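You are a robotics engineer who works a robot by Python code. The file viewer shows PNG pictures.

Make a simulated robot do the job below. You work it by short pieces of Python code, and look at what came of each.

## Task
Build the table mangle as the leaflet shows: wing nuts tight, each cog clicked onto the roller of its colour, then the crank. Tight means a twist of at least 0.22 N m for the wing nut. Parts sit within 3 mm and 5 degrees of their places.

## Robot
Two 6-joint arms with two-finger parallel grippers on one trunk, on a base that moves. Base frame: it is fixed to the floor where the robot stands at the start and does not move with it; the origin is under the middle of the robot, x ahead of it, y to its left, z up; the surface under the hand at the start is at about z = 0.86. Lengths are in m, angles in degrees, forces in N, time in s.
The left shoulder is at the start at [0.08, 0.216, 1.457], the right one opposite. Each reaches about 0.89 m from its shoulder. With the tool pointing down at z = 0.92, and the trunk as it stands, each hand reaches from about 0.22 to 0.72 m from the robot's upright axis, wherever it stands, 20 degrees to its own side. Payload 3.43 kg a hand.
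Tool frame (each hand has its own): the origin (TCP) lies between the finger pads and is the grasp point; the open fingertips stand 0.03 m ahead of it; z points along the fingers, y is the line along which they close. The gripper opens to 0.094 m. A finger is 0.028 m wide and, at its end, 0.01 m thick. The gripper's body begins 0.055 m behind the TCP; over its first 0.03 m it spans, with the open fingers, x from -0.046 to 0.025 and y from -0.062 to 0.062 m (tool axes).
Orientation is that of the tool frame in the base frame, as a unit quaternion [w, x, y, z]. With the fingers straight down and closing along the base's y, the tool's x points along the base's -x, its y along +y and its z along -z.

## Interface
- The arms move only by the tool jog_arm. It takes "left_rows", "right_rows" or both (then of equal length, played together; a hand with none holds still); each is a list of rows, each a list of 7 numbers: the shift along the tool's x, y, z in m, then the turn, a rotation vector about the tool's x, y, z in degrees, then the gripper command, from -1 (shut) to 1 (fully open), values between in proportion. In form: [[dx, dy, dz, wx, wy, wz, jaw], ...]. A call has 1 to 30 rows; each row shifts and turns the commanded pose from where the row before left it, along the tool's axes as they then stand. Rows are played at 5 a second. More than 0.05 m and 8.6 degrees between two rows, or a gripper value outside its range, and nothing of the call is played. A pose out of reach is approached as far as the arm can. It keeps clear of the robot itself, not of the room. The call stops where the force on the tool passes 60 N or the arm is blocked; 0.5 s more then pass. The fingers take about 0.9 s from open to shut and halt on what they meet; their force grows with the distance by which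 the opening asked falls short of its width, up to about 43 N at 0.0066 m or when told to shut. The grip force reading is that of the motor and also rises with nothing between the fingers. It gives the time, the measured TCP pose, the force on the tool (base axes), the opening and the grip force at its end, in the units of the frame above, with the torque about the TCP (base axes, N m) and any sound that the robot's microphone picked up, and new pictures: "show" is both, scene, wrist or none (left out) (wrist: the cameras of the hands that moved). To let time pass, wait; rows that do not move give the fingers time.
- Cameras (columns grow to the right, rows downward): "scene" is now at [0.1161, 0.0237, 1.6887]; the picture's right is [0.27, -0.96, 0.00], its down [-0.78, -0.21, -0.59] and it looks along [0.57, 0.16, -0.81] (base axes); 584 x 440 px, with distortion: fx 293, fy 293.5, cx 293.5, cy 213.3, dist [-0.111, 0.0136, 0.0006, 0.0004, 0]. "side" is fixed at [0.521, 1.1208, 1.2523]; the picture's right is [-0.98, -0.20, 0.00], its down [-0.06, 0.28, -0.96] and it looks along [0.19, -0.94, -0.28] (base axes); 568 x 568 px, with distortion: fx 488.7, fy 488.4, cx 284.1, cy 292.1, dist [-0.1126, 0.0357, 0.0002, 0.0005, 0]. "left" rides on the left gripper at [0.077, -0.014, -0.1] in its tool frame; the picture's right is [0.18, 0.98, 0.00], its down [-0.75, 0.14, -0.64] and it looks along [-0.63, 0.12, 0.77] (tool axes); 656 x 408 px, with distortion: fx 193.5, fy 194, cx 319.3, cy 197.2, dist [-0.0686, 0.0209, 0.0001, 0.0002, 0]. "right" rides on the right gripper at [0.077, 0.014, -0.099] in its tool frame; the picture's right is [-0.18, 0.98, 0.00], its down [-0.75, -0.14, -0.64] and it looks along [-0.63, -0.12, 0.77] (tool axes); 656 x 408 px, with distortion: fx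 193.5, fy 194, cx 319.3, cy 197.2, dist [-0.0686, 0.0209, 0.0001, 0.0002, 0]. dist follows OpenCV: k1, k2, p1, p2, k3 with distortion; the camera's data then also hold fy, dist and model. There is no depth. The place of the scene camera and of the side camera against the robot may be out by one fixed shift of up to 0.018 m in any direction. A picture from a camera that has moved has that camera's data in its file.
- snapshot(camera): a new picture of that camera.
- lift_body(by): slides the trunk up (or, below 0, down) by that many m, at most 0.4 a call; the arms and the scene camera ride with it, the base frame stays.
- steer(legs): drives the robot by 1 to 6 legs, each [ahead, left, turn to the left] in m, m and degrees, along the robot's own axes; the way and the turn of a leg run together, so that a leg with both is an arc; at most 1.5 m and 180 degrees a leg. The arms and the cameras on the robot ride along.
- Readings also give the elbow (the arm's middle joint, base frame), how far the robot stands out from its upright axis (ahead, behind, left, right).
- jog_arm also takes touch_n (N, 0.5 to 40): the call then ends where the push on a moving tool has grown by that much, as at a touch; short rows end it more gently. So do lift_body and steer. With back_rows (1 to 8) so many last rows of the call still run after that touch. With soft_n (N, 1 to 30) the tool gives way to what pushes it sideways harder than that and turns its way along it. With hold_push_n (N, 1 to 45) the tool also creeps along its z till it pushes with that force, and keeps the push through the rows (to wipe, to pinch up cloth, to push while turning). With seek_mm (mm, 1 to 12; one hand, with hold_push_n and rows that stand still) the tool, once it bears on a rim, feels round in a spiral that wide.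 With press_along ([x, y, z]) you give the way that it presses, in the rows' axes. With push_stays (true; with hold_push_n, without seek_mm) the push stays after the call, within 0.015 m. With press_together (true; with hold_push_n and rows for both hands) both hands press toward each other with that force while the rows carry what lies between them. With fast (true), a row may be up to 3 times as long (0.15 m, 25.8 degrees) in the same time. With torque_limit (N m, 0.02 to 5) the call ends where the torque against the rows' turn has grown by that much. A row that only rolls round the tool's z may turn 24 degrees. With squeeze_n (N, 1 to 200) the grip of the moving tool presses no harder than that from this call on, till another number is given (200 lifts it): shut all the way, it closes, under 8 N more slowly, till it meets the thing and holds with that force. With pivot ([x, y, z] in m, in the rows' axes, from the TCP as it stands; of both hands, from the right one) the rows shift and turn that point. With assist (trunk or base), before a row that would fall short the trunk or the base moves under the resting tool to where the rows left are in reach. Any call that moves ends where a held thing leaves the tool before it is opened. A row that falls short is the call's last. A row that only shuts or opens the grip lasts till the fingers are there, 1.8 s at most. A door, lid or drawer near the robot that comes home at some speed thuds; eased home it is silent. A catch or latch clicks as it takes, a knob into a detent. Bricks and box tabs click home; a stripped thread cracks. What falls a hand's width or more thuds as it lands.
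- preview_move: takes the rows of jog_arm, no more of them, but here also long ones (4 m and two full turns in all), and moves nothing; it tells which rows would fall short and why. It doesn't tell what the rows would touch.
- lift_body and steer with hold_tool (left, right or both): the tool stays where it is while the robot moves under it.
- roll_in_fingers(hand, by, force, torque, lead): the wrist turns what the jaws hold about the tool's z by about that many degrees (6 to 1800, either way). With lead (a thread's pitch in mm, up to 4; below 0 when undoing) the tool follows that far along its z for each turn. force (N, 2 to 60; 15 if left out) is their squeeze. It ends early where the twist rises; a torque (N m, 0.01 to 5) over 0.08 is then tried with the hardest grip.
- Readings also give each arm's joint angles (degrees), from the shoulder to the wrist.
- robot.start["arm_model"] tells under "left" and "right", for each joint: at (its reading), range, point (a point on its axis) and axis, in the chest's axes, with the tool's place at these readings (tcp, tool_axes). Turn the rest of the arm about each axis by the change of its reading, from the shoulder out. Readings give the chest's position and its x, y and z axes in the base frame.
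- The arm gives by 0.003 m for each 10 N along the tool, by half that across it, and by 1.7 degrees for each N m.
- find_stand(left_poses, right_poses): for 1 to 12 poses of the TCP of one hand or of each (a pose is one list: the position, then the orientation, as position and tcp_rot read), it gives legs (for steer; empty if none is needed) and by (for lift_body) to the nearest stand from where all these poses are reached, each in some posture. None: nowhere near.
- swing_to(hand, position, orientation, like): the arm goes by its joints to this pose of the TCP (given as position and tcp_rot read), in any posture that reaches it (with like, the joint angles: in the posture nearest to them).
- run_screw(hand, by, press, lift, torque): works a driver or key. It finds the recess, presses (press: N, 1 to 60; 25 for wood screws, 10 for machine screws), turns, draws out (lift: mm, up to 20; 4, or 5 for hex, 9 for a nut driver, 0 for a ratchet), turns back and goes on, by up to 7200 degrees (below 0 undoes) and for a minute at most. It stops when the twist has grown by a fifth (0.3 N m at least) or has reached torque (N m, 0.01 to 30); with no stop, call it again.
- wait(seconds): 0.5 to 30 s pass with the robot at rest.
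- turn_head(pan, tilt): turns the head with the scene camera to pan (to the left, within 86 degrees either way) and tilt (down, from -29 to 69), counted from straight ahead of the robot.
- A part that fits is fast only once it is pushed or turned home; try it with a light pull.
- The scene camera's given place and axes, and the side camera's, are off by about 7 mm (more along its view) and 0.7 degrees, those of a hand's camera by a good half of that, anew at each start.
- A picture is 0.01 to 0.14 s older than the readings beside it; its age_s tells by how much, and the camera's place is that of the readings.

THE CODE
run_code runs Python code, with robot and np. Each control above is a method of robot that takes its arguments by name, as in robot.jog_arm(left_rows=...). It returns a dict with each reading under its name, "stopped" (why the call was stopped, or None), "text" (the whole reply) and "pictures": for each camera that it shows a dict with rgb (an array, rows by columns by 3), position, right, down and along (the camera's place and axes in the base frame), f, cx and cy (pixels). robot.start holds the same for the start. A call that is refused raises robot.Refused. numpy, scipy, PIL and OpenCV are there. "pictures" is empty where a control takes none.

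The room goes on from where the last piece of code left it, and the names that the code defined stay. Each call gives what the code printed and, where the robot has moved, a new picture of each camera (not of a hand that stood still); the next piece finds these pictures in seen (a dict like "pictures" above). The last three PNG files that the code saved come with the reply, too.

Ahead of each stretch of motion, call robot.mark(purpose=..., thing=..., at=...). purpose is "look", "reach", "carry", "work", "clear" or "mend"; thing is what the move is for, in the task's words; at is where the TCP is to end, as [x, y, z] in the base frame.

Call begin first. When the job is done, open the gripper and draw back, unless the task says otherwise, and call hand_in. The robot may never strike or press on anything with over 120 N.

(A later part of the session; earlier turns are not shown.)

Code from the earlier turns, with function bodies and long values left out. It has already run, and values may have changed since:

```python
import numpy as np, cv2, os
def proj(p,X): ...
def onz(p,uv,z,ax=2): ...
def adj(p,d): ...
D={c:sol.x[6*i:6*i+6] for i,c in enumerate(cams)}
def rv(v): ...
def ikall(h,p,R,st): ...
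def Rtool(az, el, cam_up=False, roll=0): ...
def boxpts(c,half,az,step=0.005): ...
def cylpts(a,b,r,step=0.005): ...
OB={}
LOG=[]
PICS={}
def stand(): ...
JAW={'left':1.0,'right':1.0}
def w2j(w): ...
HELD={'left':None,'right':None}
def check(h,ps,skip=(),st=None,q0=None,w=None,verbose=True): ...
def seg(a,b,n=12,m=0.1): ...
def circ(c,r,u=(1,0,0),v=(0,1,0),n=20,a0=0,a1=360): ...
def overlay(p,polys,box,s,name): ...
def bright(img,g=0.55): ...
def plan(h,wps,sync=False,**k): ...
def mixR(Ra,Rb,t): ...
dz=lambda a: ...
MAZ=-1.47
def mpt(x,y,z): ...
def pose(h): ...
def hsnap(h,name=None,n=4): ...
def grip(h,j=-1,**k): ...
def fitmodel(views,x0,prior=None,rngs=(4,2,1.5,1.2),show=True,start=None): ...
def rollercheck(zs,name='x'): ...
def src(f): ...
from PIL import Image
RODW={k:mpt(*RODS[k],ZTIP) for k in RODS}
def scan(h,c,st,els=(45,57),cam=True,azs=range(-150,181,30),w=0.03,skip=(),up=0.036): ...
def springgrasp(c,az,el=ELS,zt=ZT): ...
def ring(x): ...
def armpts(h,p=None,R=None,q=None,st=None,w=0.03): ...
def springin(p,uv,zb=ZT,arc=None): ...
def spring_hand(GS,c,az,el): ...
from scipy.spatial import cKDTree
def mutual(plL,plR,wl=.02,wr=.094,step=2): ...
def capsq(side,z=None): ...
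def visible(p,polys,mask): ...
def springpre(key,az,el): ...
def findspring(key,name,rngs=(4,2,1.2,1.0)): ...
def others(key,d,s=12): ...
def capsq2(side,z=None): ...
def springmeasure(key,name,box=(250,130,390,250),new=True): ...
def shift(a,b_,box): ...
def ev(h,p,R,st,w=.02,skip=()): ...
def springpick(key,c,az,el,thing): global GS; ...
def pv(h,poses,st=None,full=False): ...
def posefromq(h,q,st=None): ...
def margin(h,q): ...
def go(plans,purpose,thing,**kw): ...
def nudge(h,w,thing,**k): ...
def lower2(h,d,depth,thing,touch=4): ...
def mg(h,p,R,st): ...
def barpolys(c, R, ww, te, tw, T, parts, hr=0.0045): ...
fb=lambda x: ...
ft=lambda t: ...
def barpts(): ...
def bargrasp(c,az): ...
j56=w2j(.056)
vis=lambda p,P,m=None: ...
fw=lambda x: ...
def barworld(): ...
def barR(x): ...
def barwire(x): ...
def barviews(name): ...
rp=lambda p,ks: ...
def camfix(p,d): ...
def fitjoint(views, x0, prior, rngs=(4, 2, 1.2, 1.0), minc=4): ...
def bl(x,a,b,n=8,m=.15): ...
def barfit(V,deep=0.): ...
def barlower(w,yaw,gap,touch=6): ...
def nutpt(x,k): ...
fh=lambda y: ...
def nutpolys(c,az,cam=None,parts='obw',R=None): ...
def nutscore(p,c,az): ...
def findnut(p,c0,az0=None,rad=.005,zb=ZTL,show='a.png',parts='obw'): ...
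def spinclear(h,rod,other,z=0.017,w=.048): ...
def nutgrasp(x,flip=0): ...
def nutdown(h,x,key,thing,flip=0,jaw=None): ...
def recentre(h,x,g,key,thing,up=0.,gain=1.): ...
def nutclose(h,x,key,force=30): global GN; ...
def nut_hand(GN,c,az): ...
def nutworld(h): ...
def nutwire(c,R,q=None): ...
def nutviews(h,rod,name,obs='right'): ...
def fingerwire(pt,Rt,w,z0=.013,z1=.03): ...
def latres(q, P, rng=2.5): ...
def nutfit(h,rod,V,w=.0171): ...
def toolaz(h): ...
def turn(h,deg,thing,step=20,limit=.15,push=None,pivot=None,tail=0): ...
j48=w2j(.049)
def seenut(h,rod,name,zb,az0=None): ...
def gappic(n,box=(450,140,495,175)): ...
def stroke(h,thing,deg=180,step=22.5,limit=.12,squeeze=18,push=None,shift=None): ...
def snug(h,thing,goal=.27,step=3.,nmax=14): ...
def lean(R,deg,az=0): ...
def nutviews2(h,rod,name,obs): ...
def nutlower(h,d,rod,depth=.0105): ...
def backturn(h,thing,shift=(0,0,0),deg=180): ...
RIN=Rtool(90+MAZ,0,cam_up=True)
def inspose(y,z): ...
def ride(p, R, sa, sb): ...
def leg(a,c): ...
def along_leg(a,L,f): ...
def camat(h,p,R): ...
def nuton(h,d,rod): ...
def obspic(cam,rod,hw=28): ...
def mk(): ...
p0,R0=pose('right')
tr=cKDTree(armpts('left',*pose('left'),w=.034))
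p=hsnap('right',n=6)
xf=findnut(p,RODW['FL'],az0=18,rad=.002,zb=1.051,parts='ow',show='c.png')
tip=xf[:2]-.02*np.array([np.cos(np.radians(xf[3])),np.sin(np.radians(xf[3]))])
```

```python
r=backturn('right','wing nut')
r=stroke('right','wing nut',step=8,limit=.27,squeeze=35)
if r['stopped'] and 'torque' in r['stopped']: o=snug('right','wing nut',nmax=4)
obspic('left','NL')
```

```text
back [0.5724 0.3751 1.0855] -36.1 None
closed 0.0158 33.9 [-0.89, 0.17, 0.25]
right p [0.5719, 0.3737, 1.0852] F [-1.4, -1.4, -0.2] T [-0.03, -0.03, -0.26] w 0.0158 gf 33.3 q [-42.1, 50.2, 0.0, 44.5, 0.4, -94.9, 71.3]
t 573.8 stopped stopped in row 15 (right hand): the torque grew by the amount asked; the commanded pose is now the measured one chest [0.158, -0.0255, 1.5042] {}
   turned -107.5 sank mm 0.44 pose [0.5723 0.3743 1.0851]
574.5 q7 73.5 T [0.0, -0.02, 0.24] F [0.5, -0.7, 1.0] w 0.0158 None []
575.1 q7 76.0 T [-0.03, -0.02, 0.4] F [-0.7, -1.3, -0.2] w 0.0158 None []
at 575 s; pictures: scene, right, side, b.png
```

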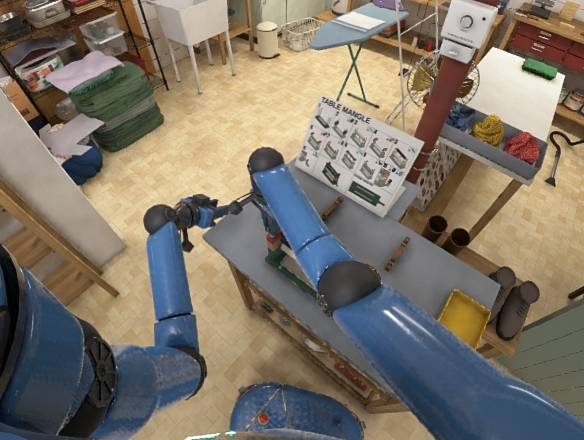

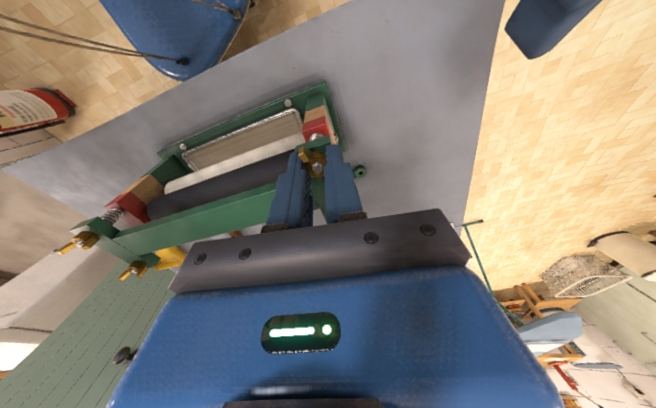

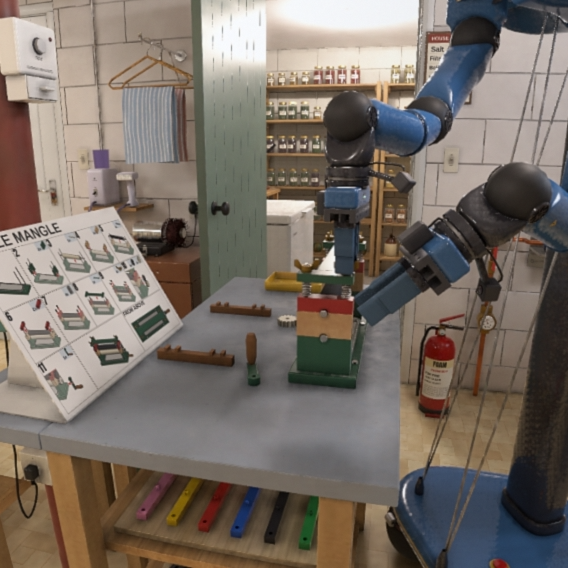

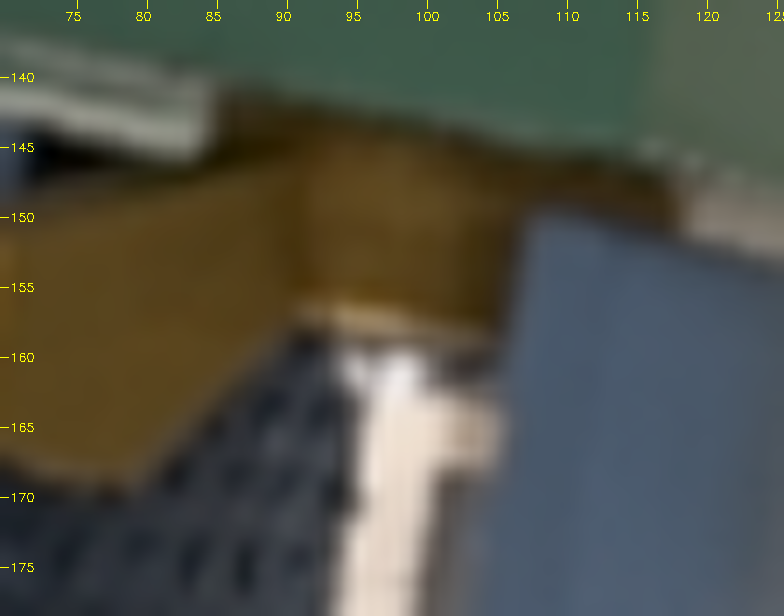

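```python
print(set(k for r in LOG for k in r)-set(robot.start)-{k for r in LOG for k in r if k.startswith('stopped')})
print(list(PICS.keys())[-40:])
def topview(p,c,z,half,s=16,name=None,gam=.8,az=0):
    # picture resampled on the plane z around c; x up, y left
    n=int(2*half*1000*s); g=(np.arange(n)-n/2+.5)/s/1000; Y,X=np.meshgrid(-g,-g); P=np.c_[X.ravel(),Y.ravel(),0*X.ravel()]@rv([0,0,az]).T+[c[0],c[1],z]
    uv=proj(p,P).astype(np.float32); im=cv2.remap(bright(p['rgb'],gam),uv[:,0].reshape(n,n),uv[:,1].reshape(n,n),cv2.INTER_CUBIC)
    if name: Image.fromarray(im).save(name)
    return im
A=[topview(adj(PICS[k],D[h]),c,.873,.032,s=8) for k,h,c in (('L1_hover','left',(.717,.111)),('R2_hover','right',(.717,.111)),('L1_s1','left',(.62,-.066)),('R1_pre','right',(.62,-.066)))]
B=[topview(adj(PICS[k],D[h]),c,.873,.064,s=4) for k,h,c in (('R2_hover','right',(.728,.38)),('R2_s1','right',(.728,.38)),('R1_s1','right',(.728,.38)),('R2_s2','right',(.728,.38)))]
Image.fromarray(np.vstack([np.hstack(A),np.hstack(B)])).save('a.png')
```

```text
{'the right tool went since the first touch', "right joints allow a turn about the tool's z of", 'right_mean force', 'left hand out of reach, approached as far as the arm can', "left joints allow a turn about the tool's z of", 'the left tool went since the first touch', 'left_mean force'}
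['N1_over', 'N1_over_V', 'N1_near', 'N1_near_V', 'N1_touch', 'N1_touch_V', 'N1_touch2', 'N1_touch2_V', 'N1_s1', 'N1_s1_V', 'N1_b1', 'N1_b', 'N1_t', 'L1_pre', 'L1_in', 'L1_held', 'L1_hover', 'L1_hover_V', 'L1_hover2', 'L1_hover2_V', 'L1_hover3', 'L1_hover3_V', 'L1_hover4', 'L1_hover4_V', 'L1_s1', 'L1_s2', 'R2_pre', 'R2_in', 'R2_held', 'R2_hover', 'R2_hover_V', 'R2_s1', 'R2_s2', 'R1_pre', 'R1_in', 'R1_held', 'R1_hover', 'R1_hover_V', 'R1_s1', 'R1_s2']
at 575 s; pictures: none, as the robot has not moved
```

```python
import os
im=np.vstack([np.hstack(A),np.hstack(B)]); print(im.shape,os.getcwd())
Image.fromarray(np.hstack(A)).resize((1600,400)).save('a.png'); Image.fromarray(np.hstack(B)).resize((1600,400)).save('b.png')
```

```text
(1024, 2048, 3) /workdir/runs/start0
at 575 s; pictures: a.png, b.png
```

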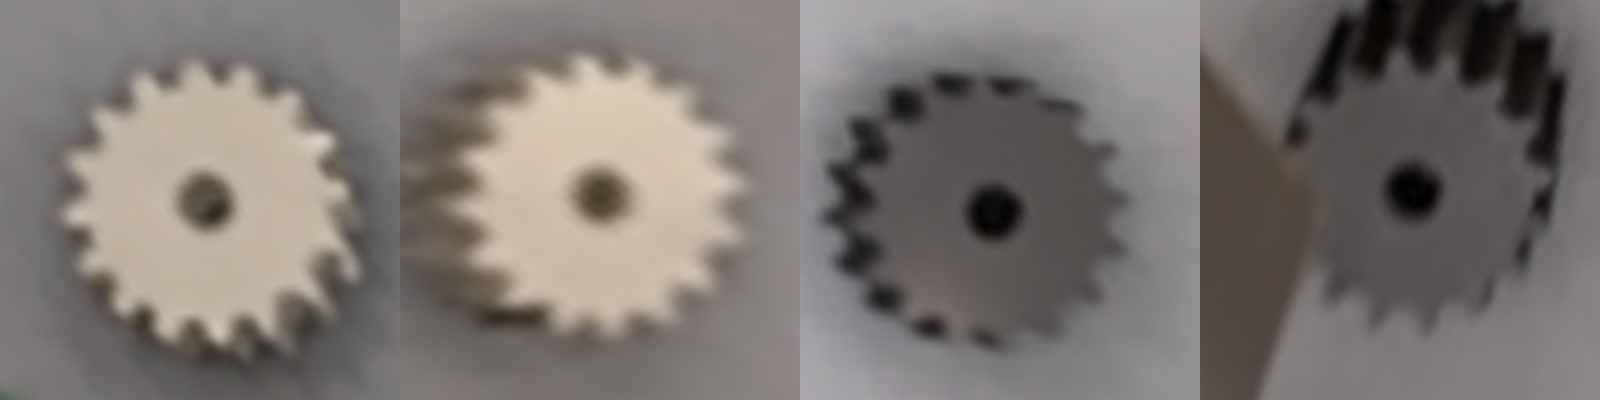

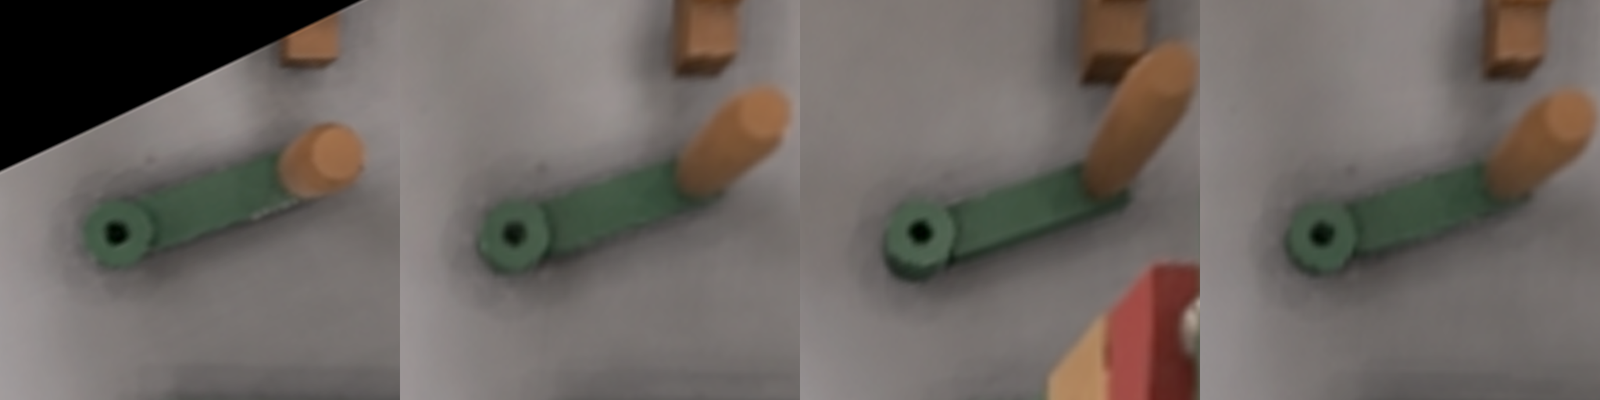

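```python
from scipy.ndimage import map_coordinates
def ring(p,c,r,n=360):
    a=np.radians(np.arange(n)*360/n); uv=proj(p,np.c_[c[0]+r*np.cos(a),c[1]+r*np.sin(a),np.full(n,c[2])]); return map_coordinates(p['rgb'].astype(float).mean(2),[uv[:,1],uv[:,0]],order=1)
p=adj(PICS['L1_hover'],D['left']); xw=fitmodel([(p,lambda x:[circ(x[:3],x[3],n=24)])],[.7168,.1102,.873,.0045],np.array([.002,.002,.0001,.001]),rngs=(3,2,1.2))
F=np.fft.rfft(ring(p,xw[:3],.021)); print(np.argsort(-np.abs(F[8:30]))[:3]+8, np.abs(F[12:21]).round())
p=adj(PICS['L1_s1'],D['left']); xb=fitmodel([(p,lambda x:[circ(x[:3],x[3],n=24)])],[.618,-.065,.873,.0045],np.array([.002,.002,.0001,.001]),rngs=(3,2,1.2))
st=stand(); OB['arm']=armpts('left',w=.034)
OB['nutNL']=np.r_[cylpts(np.r_[RODW['NL'][:2],1.051],np.r_[RODW['NL'][:2],1.0615],.009,.003),boxpts([0,0,0],[.02,.003,.0075],0,.003)@rv([0,0,toolaz('right')+24]).T+np.r_[RODW['NL'][:2],1.064]]
for z in (.985,.943):
    for q in ikall('right',*inspose(-.20,z),st): print(z,np.round(q),margin('right',q))
for c,k in (((.62,-.066),'bcog'),((.717,.111),'wcog')):
    for az in range(-180,180,30): print(k,az,ev('right',np.r_[c,.892],Rtool(az,90),st,w=.062,skip=(k,'table')))
```

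```text
fit [0.7167 0.1101 0.873  0.0044] n 24 med res px 0.05 sd [0.0001 0.0001 0.0001 0.0001]
[16 14 17] [  79.  170.  682.  585. 7246.  617.  115.  435.  180.]
fit [ 0.6179 -0.065   0.873   0.0043] n 24 med res px 0.04 sd [0.0001 0.0001 0.0001 0.0001]
0.985 [ 25.  -7.   0.  75.  90. -90.  68.] 24.614695807216023
0.985 [  25.   -7.    0.   75.  -90.   90. -112.] 24.614695807216023
0.943 [ 25.  -2.   0.  61.  90. -90.  58.] 24.64583242478193
0.943 [  25.   -2.    0.   61.  -90.   90. -122.] 24.64583242478193
bcog -180 q4 93 q6 -89 q7 -157 m15 (46, 'f+b', 'tray')
bcog -150 q4 93 q6 -89 q7 173 m-1 (41, 'f+b', 'tray')
bcog -120 q4 93 q6 -89 q7 143 m26 (40, 'f+b', 'tray')
bcog -90 q4 93 q6 -89 q7 113 m26 (41, 'cam', 'BROLL')
bcog -60 q4 93 q6 -89 q7 83 m26 (36, 'cam', 'BROLL')
bcog -30 q4 93 q6 -89 q7 53 m26 (59, 'rail', 'WROLL')
bcog 0 q4 93 q6 -89 q7 23 m26 (46, 'f-b', 'tray')
bcog 30 q4 93 q6 -89 q7 -7 m26 (41, 'f-b', 'tray')
bcog 60 q4 93 q6 -89 q7 -38 m26 (40, 'f-b', 'tray')
bcog 90 q4 93 q6 -89 q7 -68 m26 (57, 'f-b', 'tray')
bcog 120 q4 93 q6 -89 q7 -98 m26 (64, 'box', 'WROLL')
bcog 150 q4 93 q6 -89 q7 -128 m26 (56, 'box', 'WROLL')
wcog -180 q4 51 q6 -78 q7 -143 m29 (-2, 'fore', 'nutFR')
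wcog -150 q4 51 q6 -78 q7 -173 m-1 (-2, 'fore', 'nutFR')
wcog -120 q4 51 q6 -78 q7 157 m15 (-2, 'fore', 'nutFR')
wcog -90 q4 51 q6 -78 q7 127 m37 (-2, 'fore', 'nutFR')
wcog -60 q4 51 q6 -78 q7 97 m37 (-2, 'fore', 'nutFR')
wcog -30 q4 51 q6 -78 q7 67 m37 (-2, 'fore', 'nutFR')
wcog 0 q4 51 q6 -78 q7 37 m37 (-2, 'fore', 'nutFR')
wcog 30 q4 51 q6 -78 q7 7 m37 (-18, 'cam', 'R_R')
wcog 60 q4 51 q6 -78 q7 -23 m37 (-2, 'fore', 'nutFR')
wcog 90 q4 51 q6 -78 q7 -53 m37 (-2, 'fore', 'nutFR')
wcog 120 q4 51 q6 -78 q7 -83 m37 (-2, 'fore', 'nutFR')
wcog 150 q4 51 q6 -78 q7 -113 m37 (-2, 'fore', 'nutFR')
at 575 s; pictures: none, as the robot has not moved
```

```python
NT=16; RT=.0227; RR=.019; HC=.013
def cogpolys(c,R,ph,face=0.,teeth=range(16),bore=True):
    # c: middle of the face the hand sees; R: axes (z towards the hand); ph: angle of a tooth
    P=[circ((0,0,0),.0044,n=16)] if bore else []
    for k in teeth:
        Q=rv([0,0,ph+k*22.5]); P+=[seg((RR+.0003,s*.0024,0),(RT-.0003,s*.0011,0),3,.15)@Q.T for s in (1,-1)]
    return [(p-[0,0,face])@R.T+c for p in P]
def phase(p,c,R=np.eye(3),r=.0208,sign=1,sector=None):
    a=np.radians(np.arange(360)); P=np.c_[r*np.cos(a),r*np.sin(a),0*a]@R.T+c; uv=proj(p,P); v=map_coordinates(p['rgb'].astype(float).mean(2),[uv[:,1],uv[:,0]],order=1)
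    w=np.ones(360)
    if sector is not None: d=(np.arange(360)-sector[0]+180)%360-180; w=np.where(abs(d)<sector[1],np.cos(np.pi/2*d/sector[1])**2,0)
    v=v-(v*w).sum()/w.sum(); z=(sign*v*w*np.exp(1j*NT*a)).sum(); return np.degrees(np.angle(z))/NT%22.5,abs(z)/w.sum()
p=adj(PICS['L1_hover'],D['left']); print('white',phase(p,xw[:3]))
p=adj(PICS['L1_s1'],D['left']); print('black',phase(p,xb[:3],sign=-1,sector=(-100,45)),phase(p,xb[:3],sign=1,sector=(100,45)))
for t in (8,12,16):
    for az in (90,105,120,135):
        R=Rtool(az,90-t); print(t,az,ev('right',np.array([.7167,.1101,.8665])-.026*R[:,2],R,st,w=.062,skip=('wcog','table')))
```

```text
white (np.float64(5.4340851497091), np.float64(20.130190398626738))
black (np.float64(5.409071626806719), np.float64(7.257016535110271)) (np.float64(5.477757291821052), np.float64(9.898921602586253))
8 90 q4 57 q6 -76 q7 -57 m39 (6, 'fore', 'nutFR')
8 105 q4 55 q6 -77 q7 -73 m38 (10, 'fore', 'nutFR')
8 120 q4 52 q6 -78 q7 -88 m37 (13, 'fore', 'nutFR')
8 135 q4 48 q6 -79 q7 -103 m36 (15, 'fore', 'nutFR')
12 90 q4 60 q6 -74 q7 -60 m41 (12, 'rail', 'W_R')
12 105 q4 56 q6 -76 q7 -76 m39 (13, 'rail', 'W_R')
12 120 q4 51 q6 -78 q7 -91 m37 (16, 'f+b', 'base')
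12 135 q4 46 q6 -79 q7 -106 m36 (22, 'f+b', 'base')
16 90 q4 61 q6 -73 q7 -63 m42 (12, 'f+b', 'base')
16 105 q4 56 q6 -75 q7 -79 m40 (15, 'rail', 'W_R')
16 120 q4 50 q6 -77 q7 -94 m38 (18, 'f+', 'base')
16 135 q4 43 q6 -78 q7 -109 m37 (22, 'f+', 'base')
at 575 s; pictures: none, as the robot has not moved
```

```python
HELD['right']=None; j62=w2j(.062)
cB=np.array([.6185,-.0655,.873]); Rg=Rtool(-28.3,90); pre=np.r_[cB[:2],.893+.05]
def mk():
    p0,R0=pose('right'); a0=toolaz('right'); f=lambda t:Rtool(a0+(-28.3-a0)*t,90)
    wps=[(p0+dz(.042),R0,j48,0.10),((0.615,0.24,1.135),lean(f(.3),14,55),j48,0.2),((0.635,0.05,1.125),lean(f(.6),24,40),j56,0.2),((0.635,-.045,1.06),lean(f(.8),16,25),j62,0.2),(pre+dz(.03),f(1),j62,0.18),(pre,Rg,j62,0.12)]
    j=JAW['right']; JAW['right']=j48; pl=plan('right',wps,sync=True,om=42); JAW['right']=j; return pl
pl=mk(); check('right',pl[2][3:]); t=pv('right',[(a,b_) for a,b_,c in pl[2]]); print(t)
```

```text
right rows 18 ikerr 0.0000 margin 6 maxdq 16 q [1, -5, 0, 103, 0, -98, 51] [(16, 'f-', 'nutFR', 7), (22, 'f+', 'nutNL', 0), (25, 'f-', 'rodFR', 7), (30, 'f+', 'nutFL', 0), (30, 'f+', 'rodNL', 0)]
ok
at 575 s; pictures: scene, side
```

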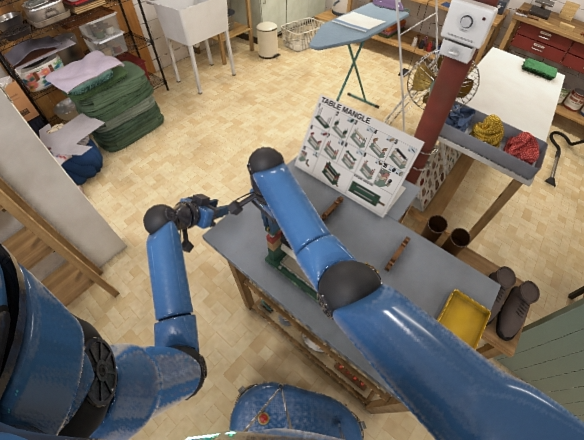

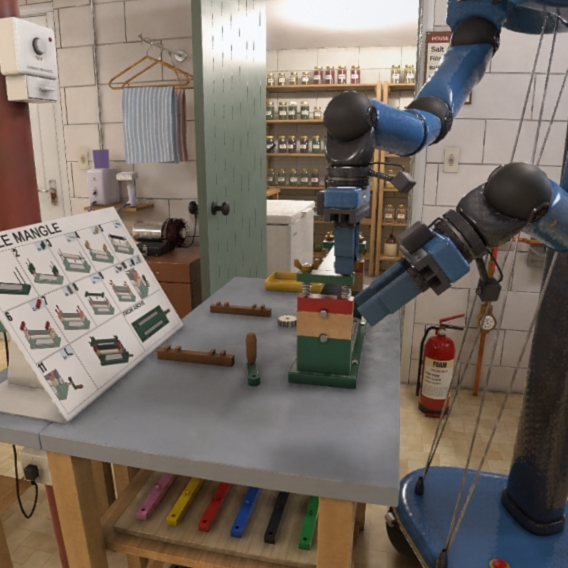

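```python
robot.mark(purpose='clear',thing='wing nut',at=pose('right')[0].tolist()); r=grip('right',j48)
p0,R0=pose('right'); a0=toolaz('right'); f=lambda t:Rtool(a0+(-28.3-a0)*t,90)
wps=[(p0+dz(.042),R0,j48,0.10),((0.615,0.24,1.138),lean(f(.3),15,55),j48,0.2),((0.635,0.04,1.135),lean(f(.6),27,40),j56,0.2),((0.635,-.05,1.06),lean(f(.8),16,25),j62,0.2),(pre+dz(.03),f(1),j62,0.18),(pre,Rg,j62,0.12)]
pl=plan('right',wps,sync=True,om=42); check('right',pl[2][3:])
r=go({'right':pl},'reach','black cog')
def findcog(p,c0,sign,show='a.png',R=np.eye(3)):
    x=fitmodel([(p,lambda x:[circ(x[:3],x[3],n=24)])],np.r_[c0,.0044],np.array([.003,.003,.0001,.0004]),rngs=(4,3,2,1.2))
    ph=phase(p,x[:3],sign=sign); print('phase',ph)
    u=np.round(proj(p,[x[:3]])[0]).astype(int); pb=dict(p); pb['rgb']=bright(p['rgb'],.7)
    overlay(pb,cogpolys(x[:3],np.eye(3),5.4),(u[0]-45,max(u[1]-45,0),u[0]+45,u[1]+45),9,show); return x[:3]
if r is not None:
    p=hsnap('right','BC_pre',n=8); cB=findcog(p,cB,1)
```

```text
right p [0.5719, 0.3741, 1.0848] F [1.2, 0.2, -0.1] T [0.02, 0.04, -0.01] w 0.0488 gf 0.0 q [-42.1, 50.2, 0.0, 44.4, 0.3, -94.9, 76.5]
t 575.8 stopped None chest [0.1583, -0.025, 1.5042] {'left_mean force': [-0.29, 0.11, -0.12], 'right_mean force': [-0.21, -0.45, 0.16]}
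right rows 18 ikerr 0.0000 margin 6 maxdq 17 q [1, -5, 0, 103, 0, -98, 51] [(22, 'f-', 'nutFR', 7), (23, 'f+', 'nutNL', 0), (30, 'f+', 'nutFL', 0), (30, 'f+', 'rodNL', 0), (32, 'f-', 'rodFR', 7)]
right p [0.6171, -0.0662, 0.943] F [-0.8, -1.3, -0.7] T [-0.02, 0.02, 0.0] w 0.0618 gf 0.1 q [0.7, -5.1, 0.0, 102.9, 0.1, -97.8, 51.4]
t 580.5 stopped None chest [0.158, -0.0254, 1.5042] {}
   right cam [ 0.6169 -0.0653  0.9422] err mm [-1.6  0.2 -0.8] rot [ 0.06 -0.04 -0.33]
fit [ 0.6207 -0.0669  0.873   0.0045] n 24 med res px 0.09 sd [0.0001 0.0001 0.0001 0.0001]
phase (np.float64(18.410000909114512), np.float64(1.7388571086497937))
at 580 s; pictures: scene, right, side, a.png
```

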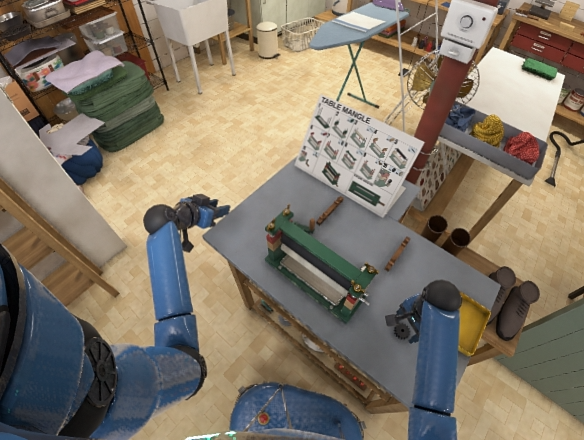

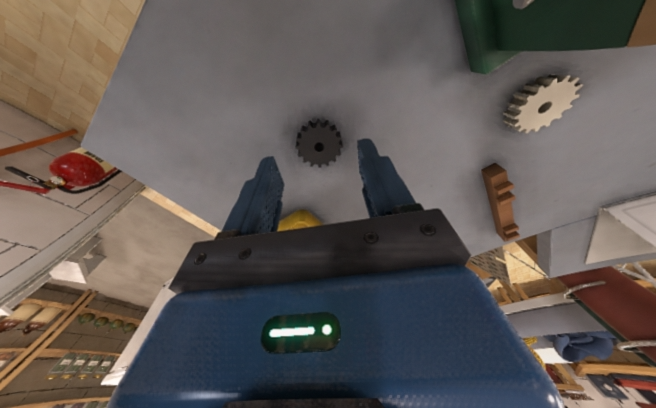

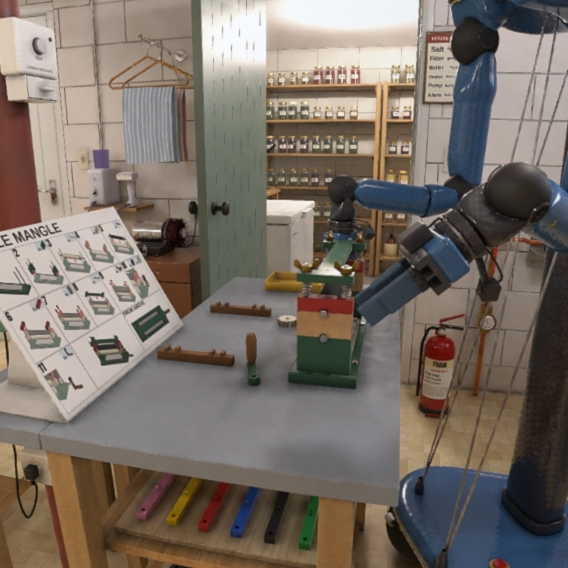

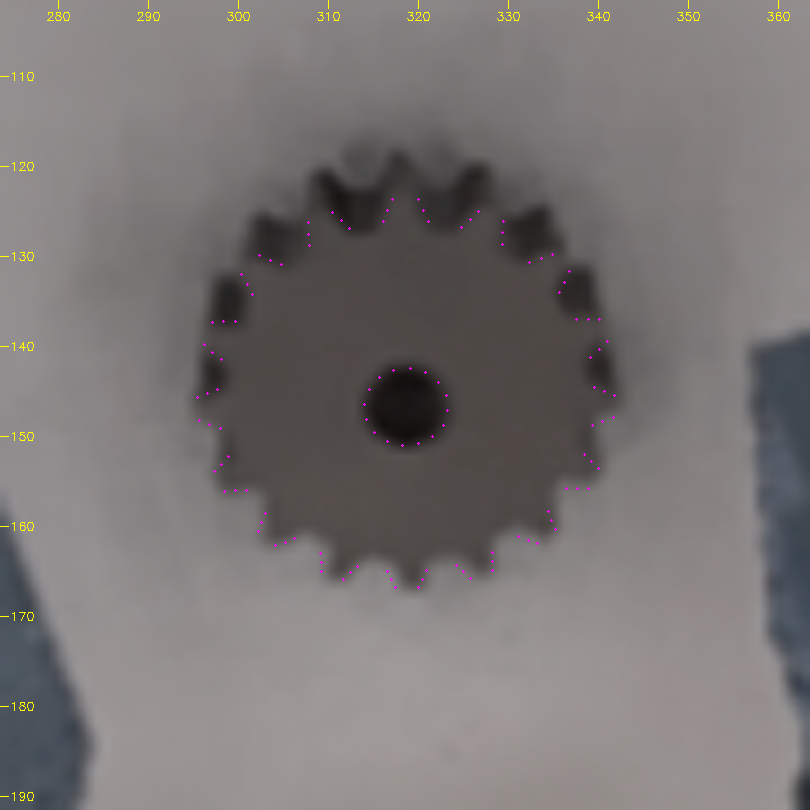

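```python
pg=np.r_[cB[:2],.8932]; pl=plan('right',[(pg+dz(.015),Rg,None,0.09),(pg,Rg,None,0.04)],sync=True,blend=0.4); check('right',pl[2],skip=('bcog',))
r=go({'right':pl},'reach','black cog'); p2=hsnap('right','BC_in',n=8); c2=findcog(p2,cB,1); pt,Rt=pose('right'); print('face centre in tool mm',(Rt.T@(c2-pt)*1000).round(2))
# size check: free height, with the tip radius fixed by the first view
x=fitmodel([(q,lambda x:cogpolys(x[:3],np.eye(3),x[3])) for q in (p,p2)],np.r_[c2,5.4],np.array([.002,.002,.002,3]),rngs=(2,1.5,1.2))
```

```text
right rows 6 ikerr 0.0000 margin 18 maxdq 3 q [1, -4, 0, 93, 0, -89, 51] [(2, 'f+', 'table', 5), (59, 'rail', 'WROLL', 5), (66, 'f-b', 'tray', 5), (70, 'cam', 'nutNR', 0), (70, 'rail', 'BROLL', 0)]
right p [0.619, -0.0666, 0.8939] F [0.4, 0.3, 0.3] T [0.02, 0.03, -0.01] w 0.0618 gf 0.0 q [1.1, -4.2, 0.0, 93.4, 0.1, -89.2, 50.5]
t 581.9 stopped None chest [0.1581, -0.0254, 1.5042] {}
   right cam [ 0.6195 -0.0663  0.8937] err mm [-1.2  0.6  0.5] rot [0.02 0.03 0.27]
fit [ 0.6195 -0.066   0.873   0.0046] n 24 med res px 0.03 sd [0.0001 0.0001 0.0001 0.    ]
phase (np.float64(18.137235704678197), np.float64(2.4544646111752404))
face centre in tool mm [ 0.13  0.17 20.72]
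fit [ 0.6221 -0.0681  0.8681  6.6781] n 213 med res px 0.26 sd [0.0001 0.0001 0.0003 0.0796]
at 582 s; pictures: scene, right, side, a.png
```

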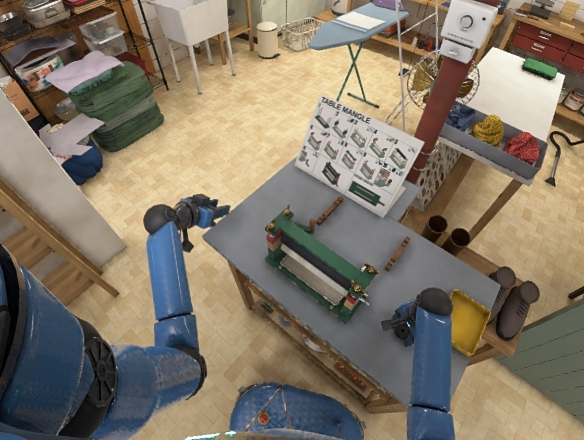

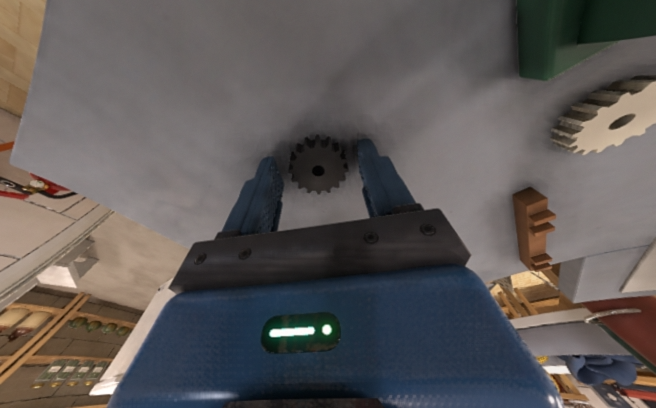

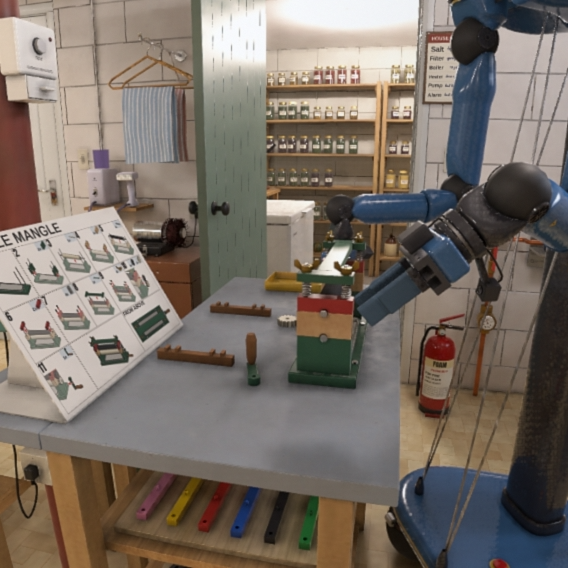

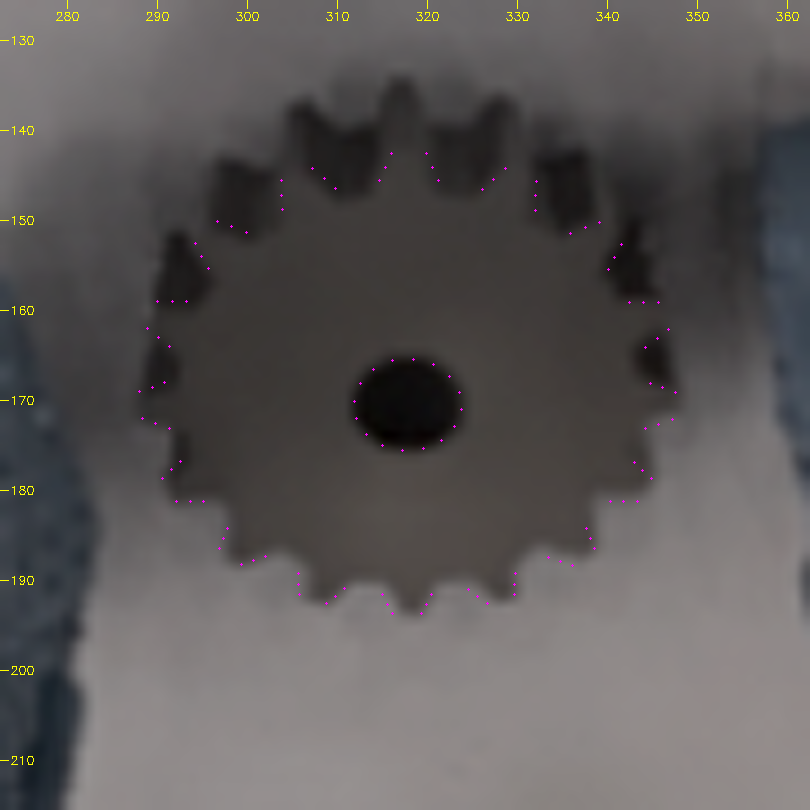

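```python
robot.mark(purpose='reach',thing='black cog',at=pt.tolist()); r=grip('right',squeeze_n=200)
p3=hsnap('right','BC_held',n=8); pt,Rt=pose('right')
def cogfull(x):
    # centre of the upper face, phase, scale, thickness; teeth flanks on the face, and the lower rim where the camera sees it
    c=x[:3]; P=[circ(c,.0045*x[4],n=16)]; cam=p3['position']
    for k in range(16):
        a=x[3]+k*22.5; Q=rv([0,0,a]); rel=(a-np.degrees(np.arctan2(*(cam-c)[[1,0]]))+180)%360-180
        if 55<abs(rel)<125: continue
        P+=[seg((RR+.0003,s*.0024,0),(RT-.0003,s*.0011,0),3,.15)*x[4]@Q.T+c for s in (1,-1)]
        if abs(rel)<30: P+=[seg((RT,-.0008,-x[5]),(RT,.0008,-x[5]),3,.0)*[x[4],x[4],1]@Q.T+c]
    return P
for zt in (.873,.872,.870):
    c0=onz(p3,proj(p3,[pt+Rt@[0,0,pt[2]-.873]])[0],zt)
    x=fitmodel([(p3,cogfull)],np.r_[c0,5.9,1.,.013],np.array([.002,.002,.00001,3,.03,.003]),rngs=(2,1.5,1.2)); print(zt,'bottom',x[2]-x[5],'tip r',x[4]*RT,'in tool',(Rt.T@(x[:3]-pt)*1000).round(2))
pb=dict(p3); pb['rgb']=bright(p3['rgb'],.6); overlay(pb,cogfull(x),(275,125,365,215),10,'a.png')
```

```text
right p [0.619, -0.0666, 0.8939] F [-0.2, -0.1, -0.6] T [0.02, 0.0, 0.0] w 0.0392 gf 42.9 q [1.1, -4.2, 0.0, 93.4, 0.1, -89.2, 50.5]
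t 583.1 stopped None chest [0.1581, -0.0254, 1.5042] {'left_mean force': [-0.1, 0.17, 0.01], 'right_mean force': [-0.16, -0.08, -0.3]}
fit [ 0.6201 -0.0667  0.873   7.1623  0.987   0.0136] n 80 med res px 0.13 sd [0.0001 0.     0.     0.1122 0.0036 0.0003]
0.873 bottom 0.8594255070771057 tip r 0.02240508377223188 in tool [-0.75 -0.02 20.72]
fit [ 0.6206 -0.0671  0.872   7.1634  0.995   0.0137] n 80 med res px 0.13 sd [0.0001 0.     0.     0.1122 0.0036 0.0003]
0.872 bottom 0.8583059576445968 tip r 0.022586071886922396 in tool [-1.37 -0.14 21.72]
fit [ 0.6216 -0.0679  0.87    7.1634  1.0109  0.0139] n 80 med res px 0.13 sd [0.0001 0.     0.     0.1122 0.0037 0.0003]
0.87 bottom 0.856066623540608 tip r 0.022946410628902306 in tool [-2.62 -0.38 23.72]
at 583 s; pictures: scene, right, side, a.png
```

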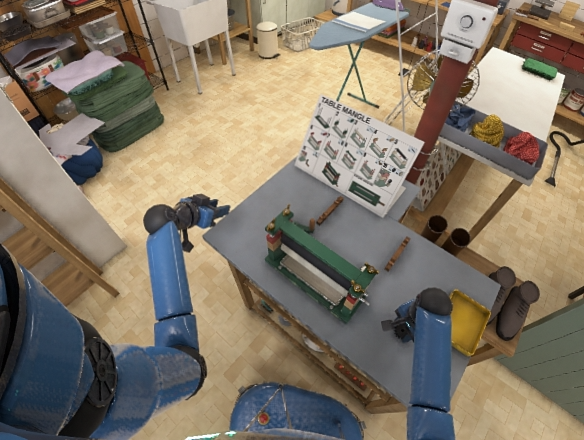

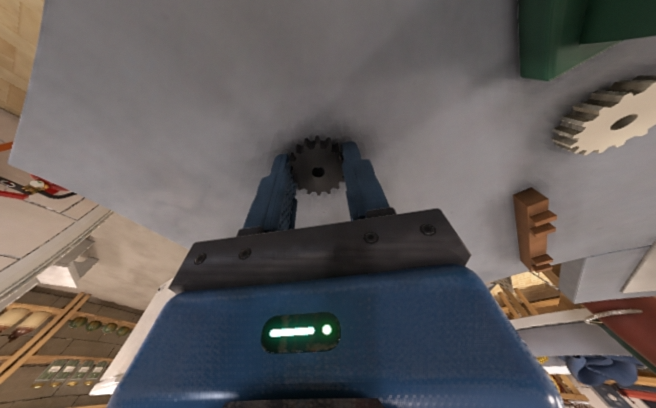

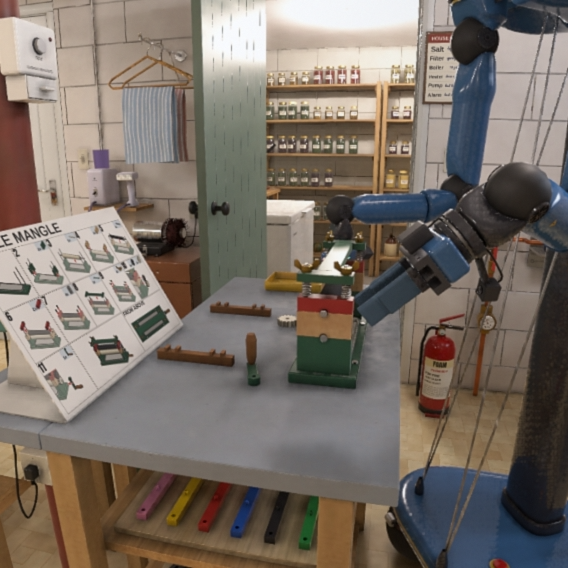

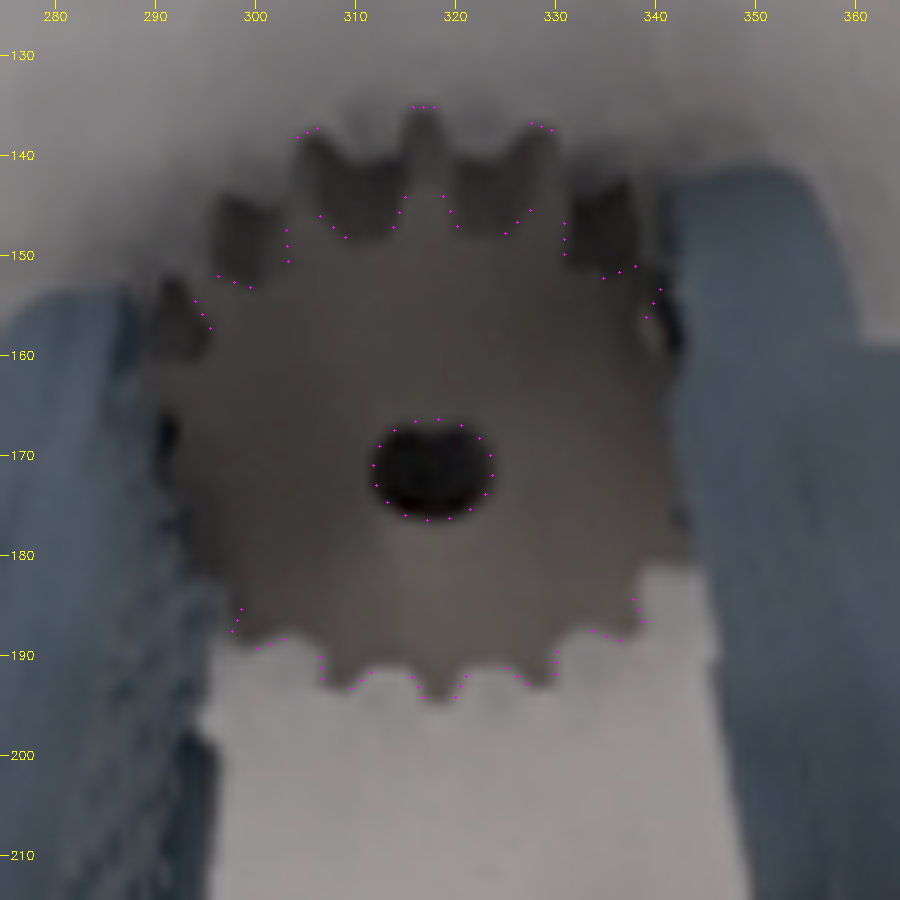

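```python
GC=np.array([-.0006,0,.0338])   # middle of the cog's leading face, tool frame
HELD['right']=cylpts(GC-[0,0,.0135],GC,.0227,.004); OB.pop('bcog',None)
AX=rv([0,0,MAZ])@[0,1,0]
tipB=mpt(0,-.166,.985); tipW=mpt(0,-.182,.943)
pe=tipB-.032*AX-dz(.018)-RIN@GC; p0,R0=pose('right')
wps=[(p0+dz(.03),R0,None,0.10),(np.array([.605,-.04,.965]),mixR(R0,RIN,.55),None,0.16),(pe-.012*AX,mixR(R0,RIN,.95),None,.12),(pe,RIN,None,0.06)]
pl=plan('right',wps,sync=True,om=38); check('right',pl[2][1:]); print(pv('right',[(a,b_) for a,b_,c in pl[2]]))
```

```text
right rows 18 ikerr 0.0000 margin 14 maxdq 6 q [26, -5, 0, 69, 90, -91, 64] [(15, 'f-', 'table', 0), (16, 'held', 'WROLL', 17), (31, 'held', 'BROLL', 17), (46, 'held', 'G_R', 17), (46, 'held', 'R_R', 17)]
ok
at 583 s; pictures: scene, side
```

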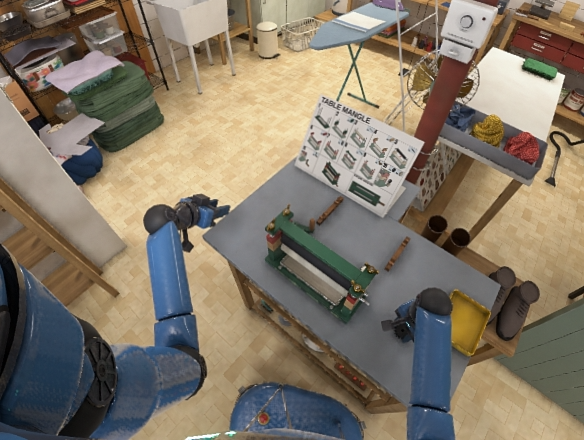

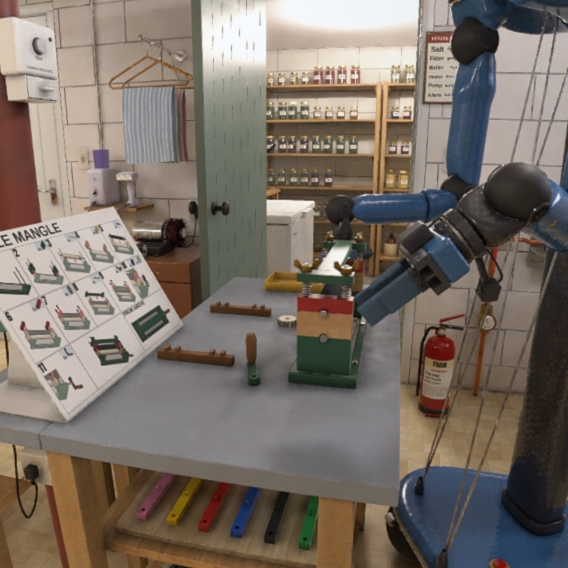

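```python
r=go({'right':pl},'carry','black cog')
RM=rv([0,0,MAZ]); RF=RM@np.array([[1,0,0],[0,0,-1],[0,1,0.]])   # face frame: x along mangle x, y up, z out of the right end
def fcirc(c,r,n=16,a0=0,a1=360): return circ((0,0,0),r,n=n,a0=a0,a1=a1)@RF.T+c
p=hsnap('right','BC_front',n=8); pb=dict(p); pb['rgb']=bright(p['rgb'],.8)
overlay(pb,[fcirc(tipB,.0043),fcirc(mpt(0,-.153,.985),.006)],(280,100,360,200),9,'a.png')
Image.fromarray(pb['rgb'][0:260,160:480]).resize((1280,1040),Image.LANCZOS).save('b.png')
```

```text
right p [0.594, 0.0035, 0.9664] F [0.2, -0.3, -0.4] T [0.0, -0.02, 0.01] w 0.0392 gf 42.6 q [25.8, -5.3, 0.0, 69.1, 89.8, -90.7, 63.9]
t 587.2 stopped None chest [0.1581, -0.0254, 1.5042] {}
   right cam [0.5947 0.0027 0.9671] err mm [-0.1  0.1 -0.5] rot [ 0.1   0.12 -0.21]
at 587 s; pictures: scene, right, side, a.png, b.png
```

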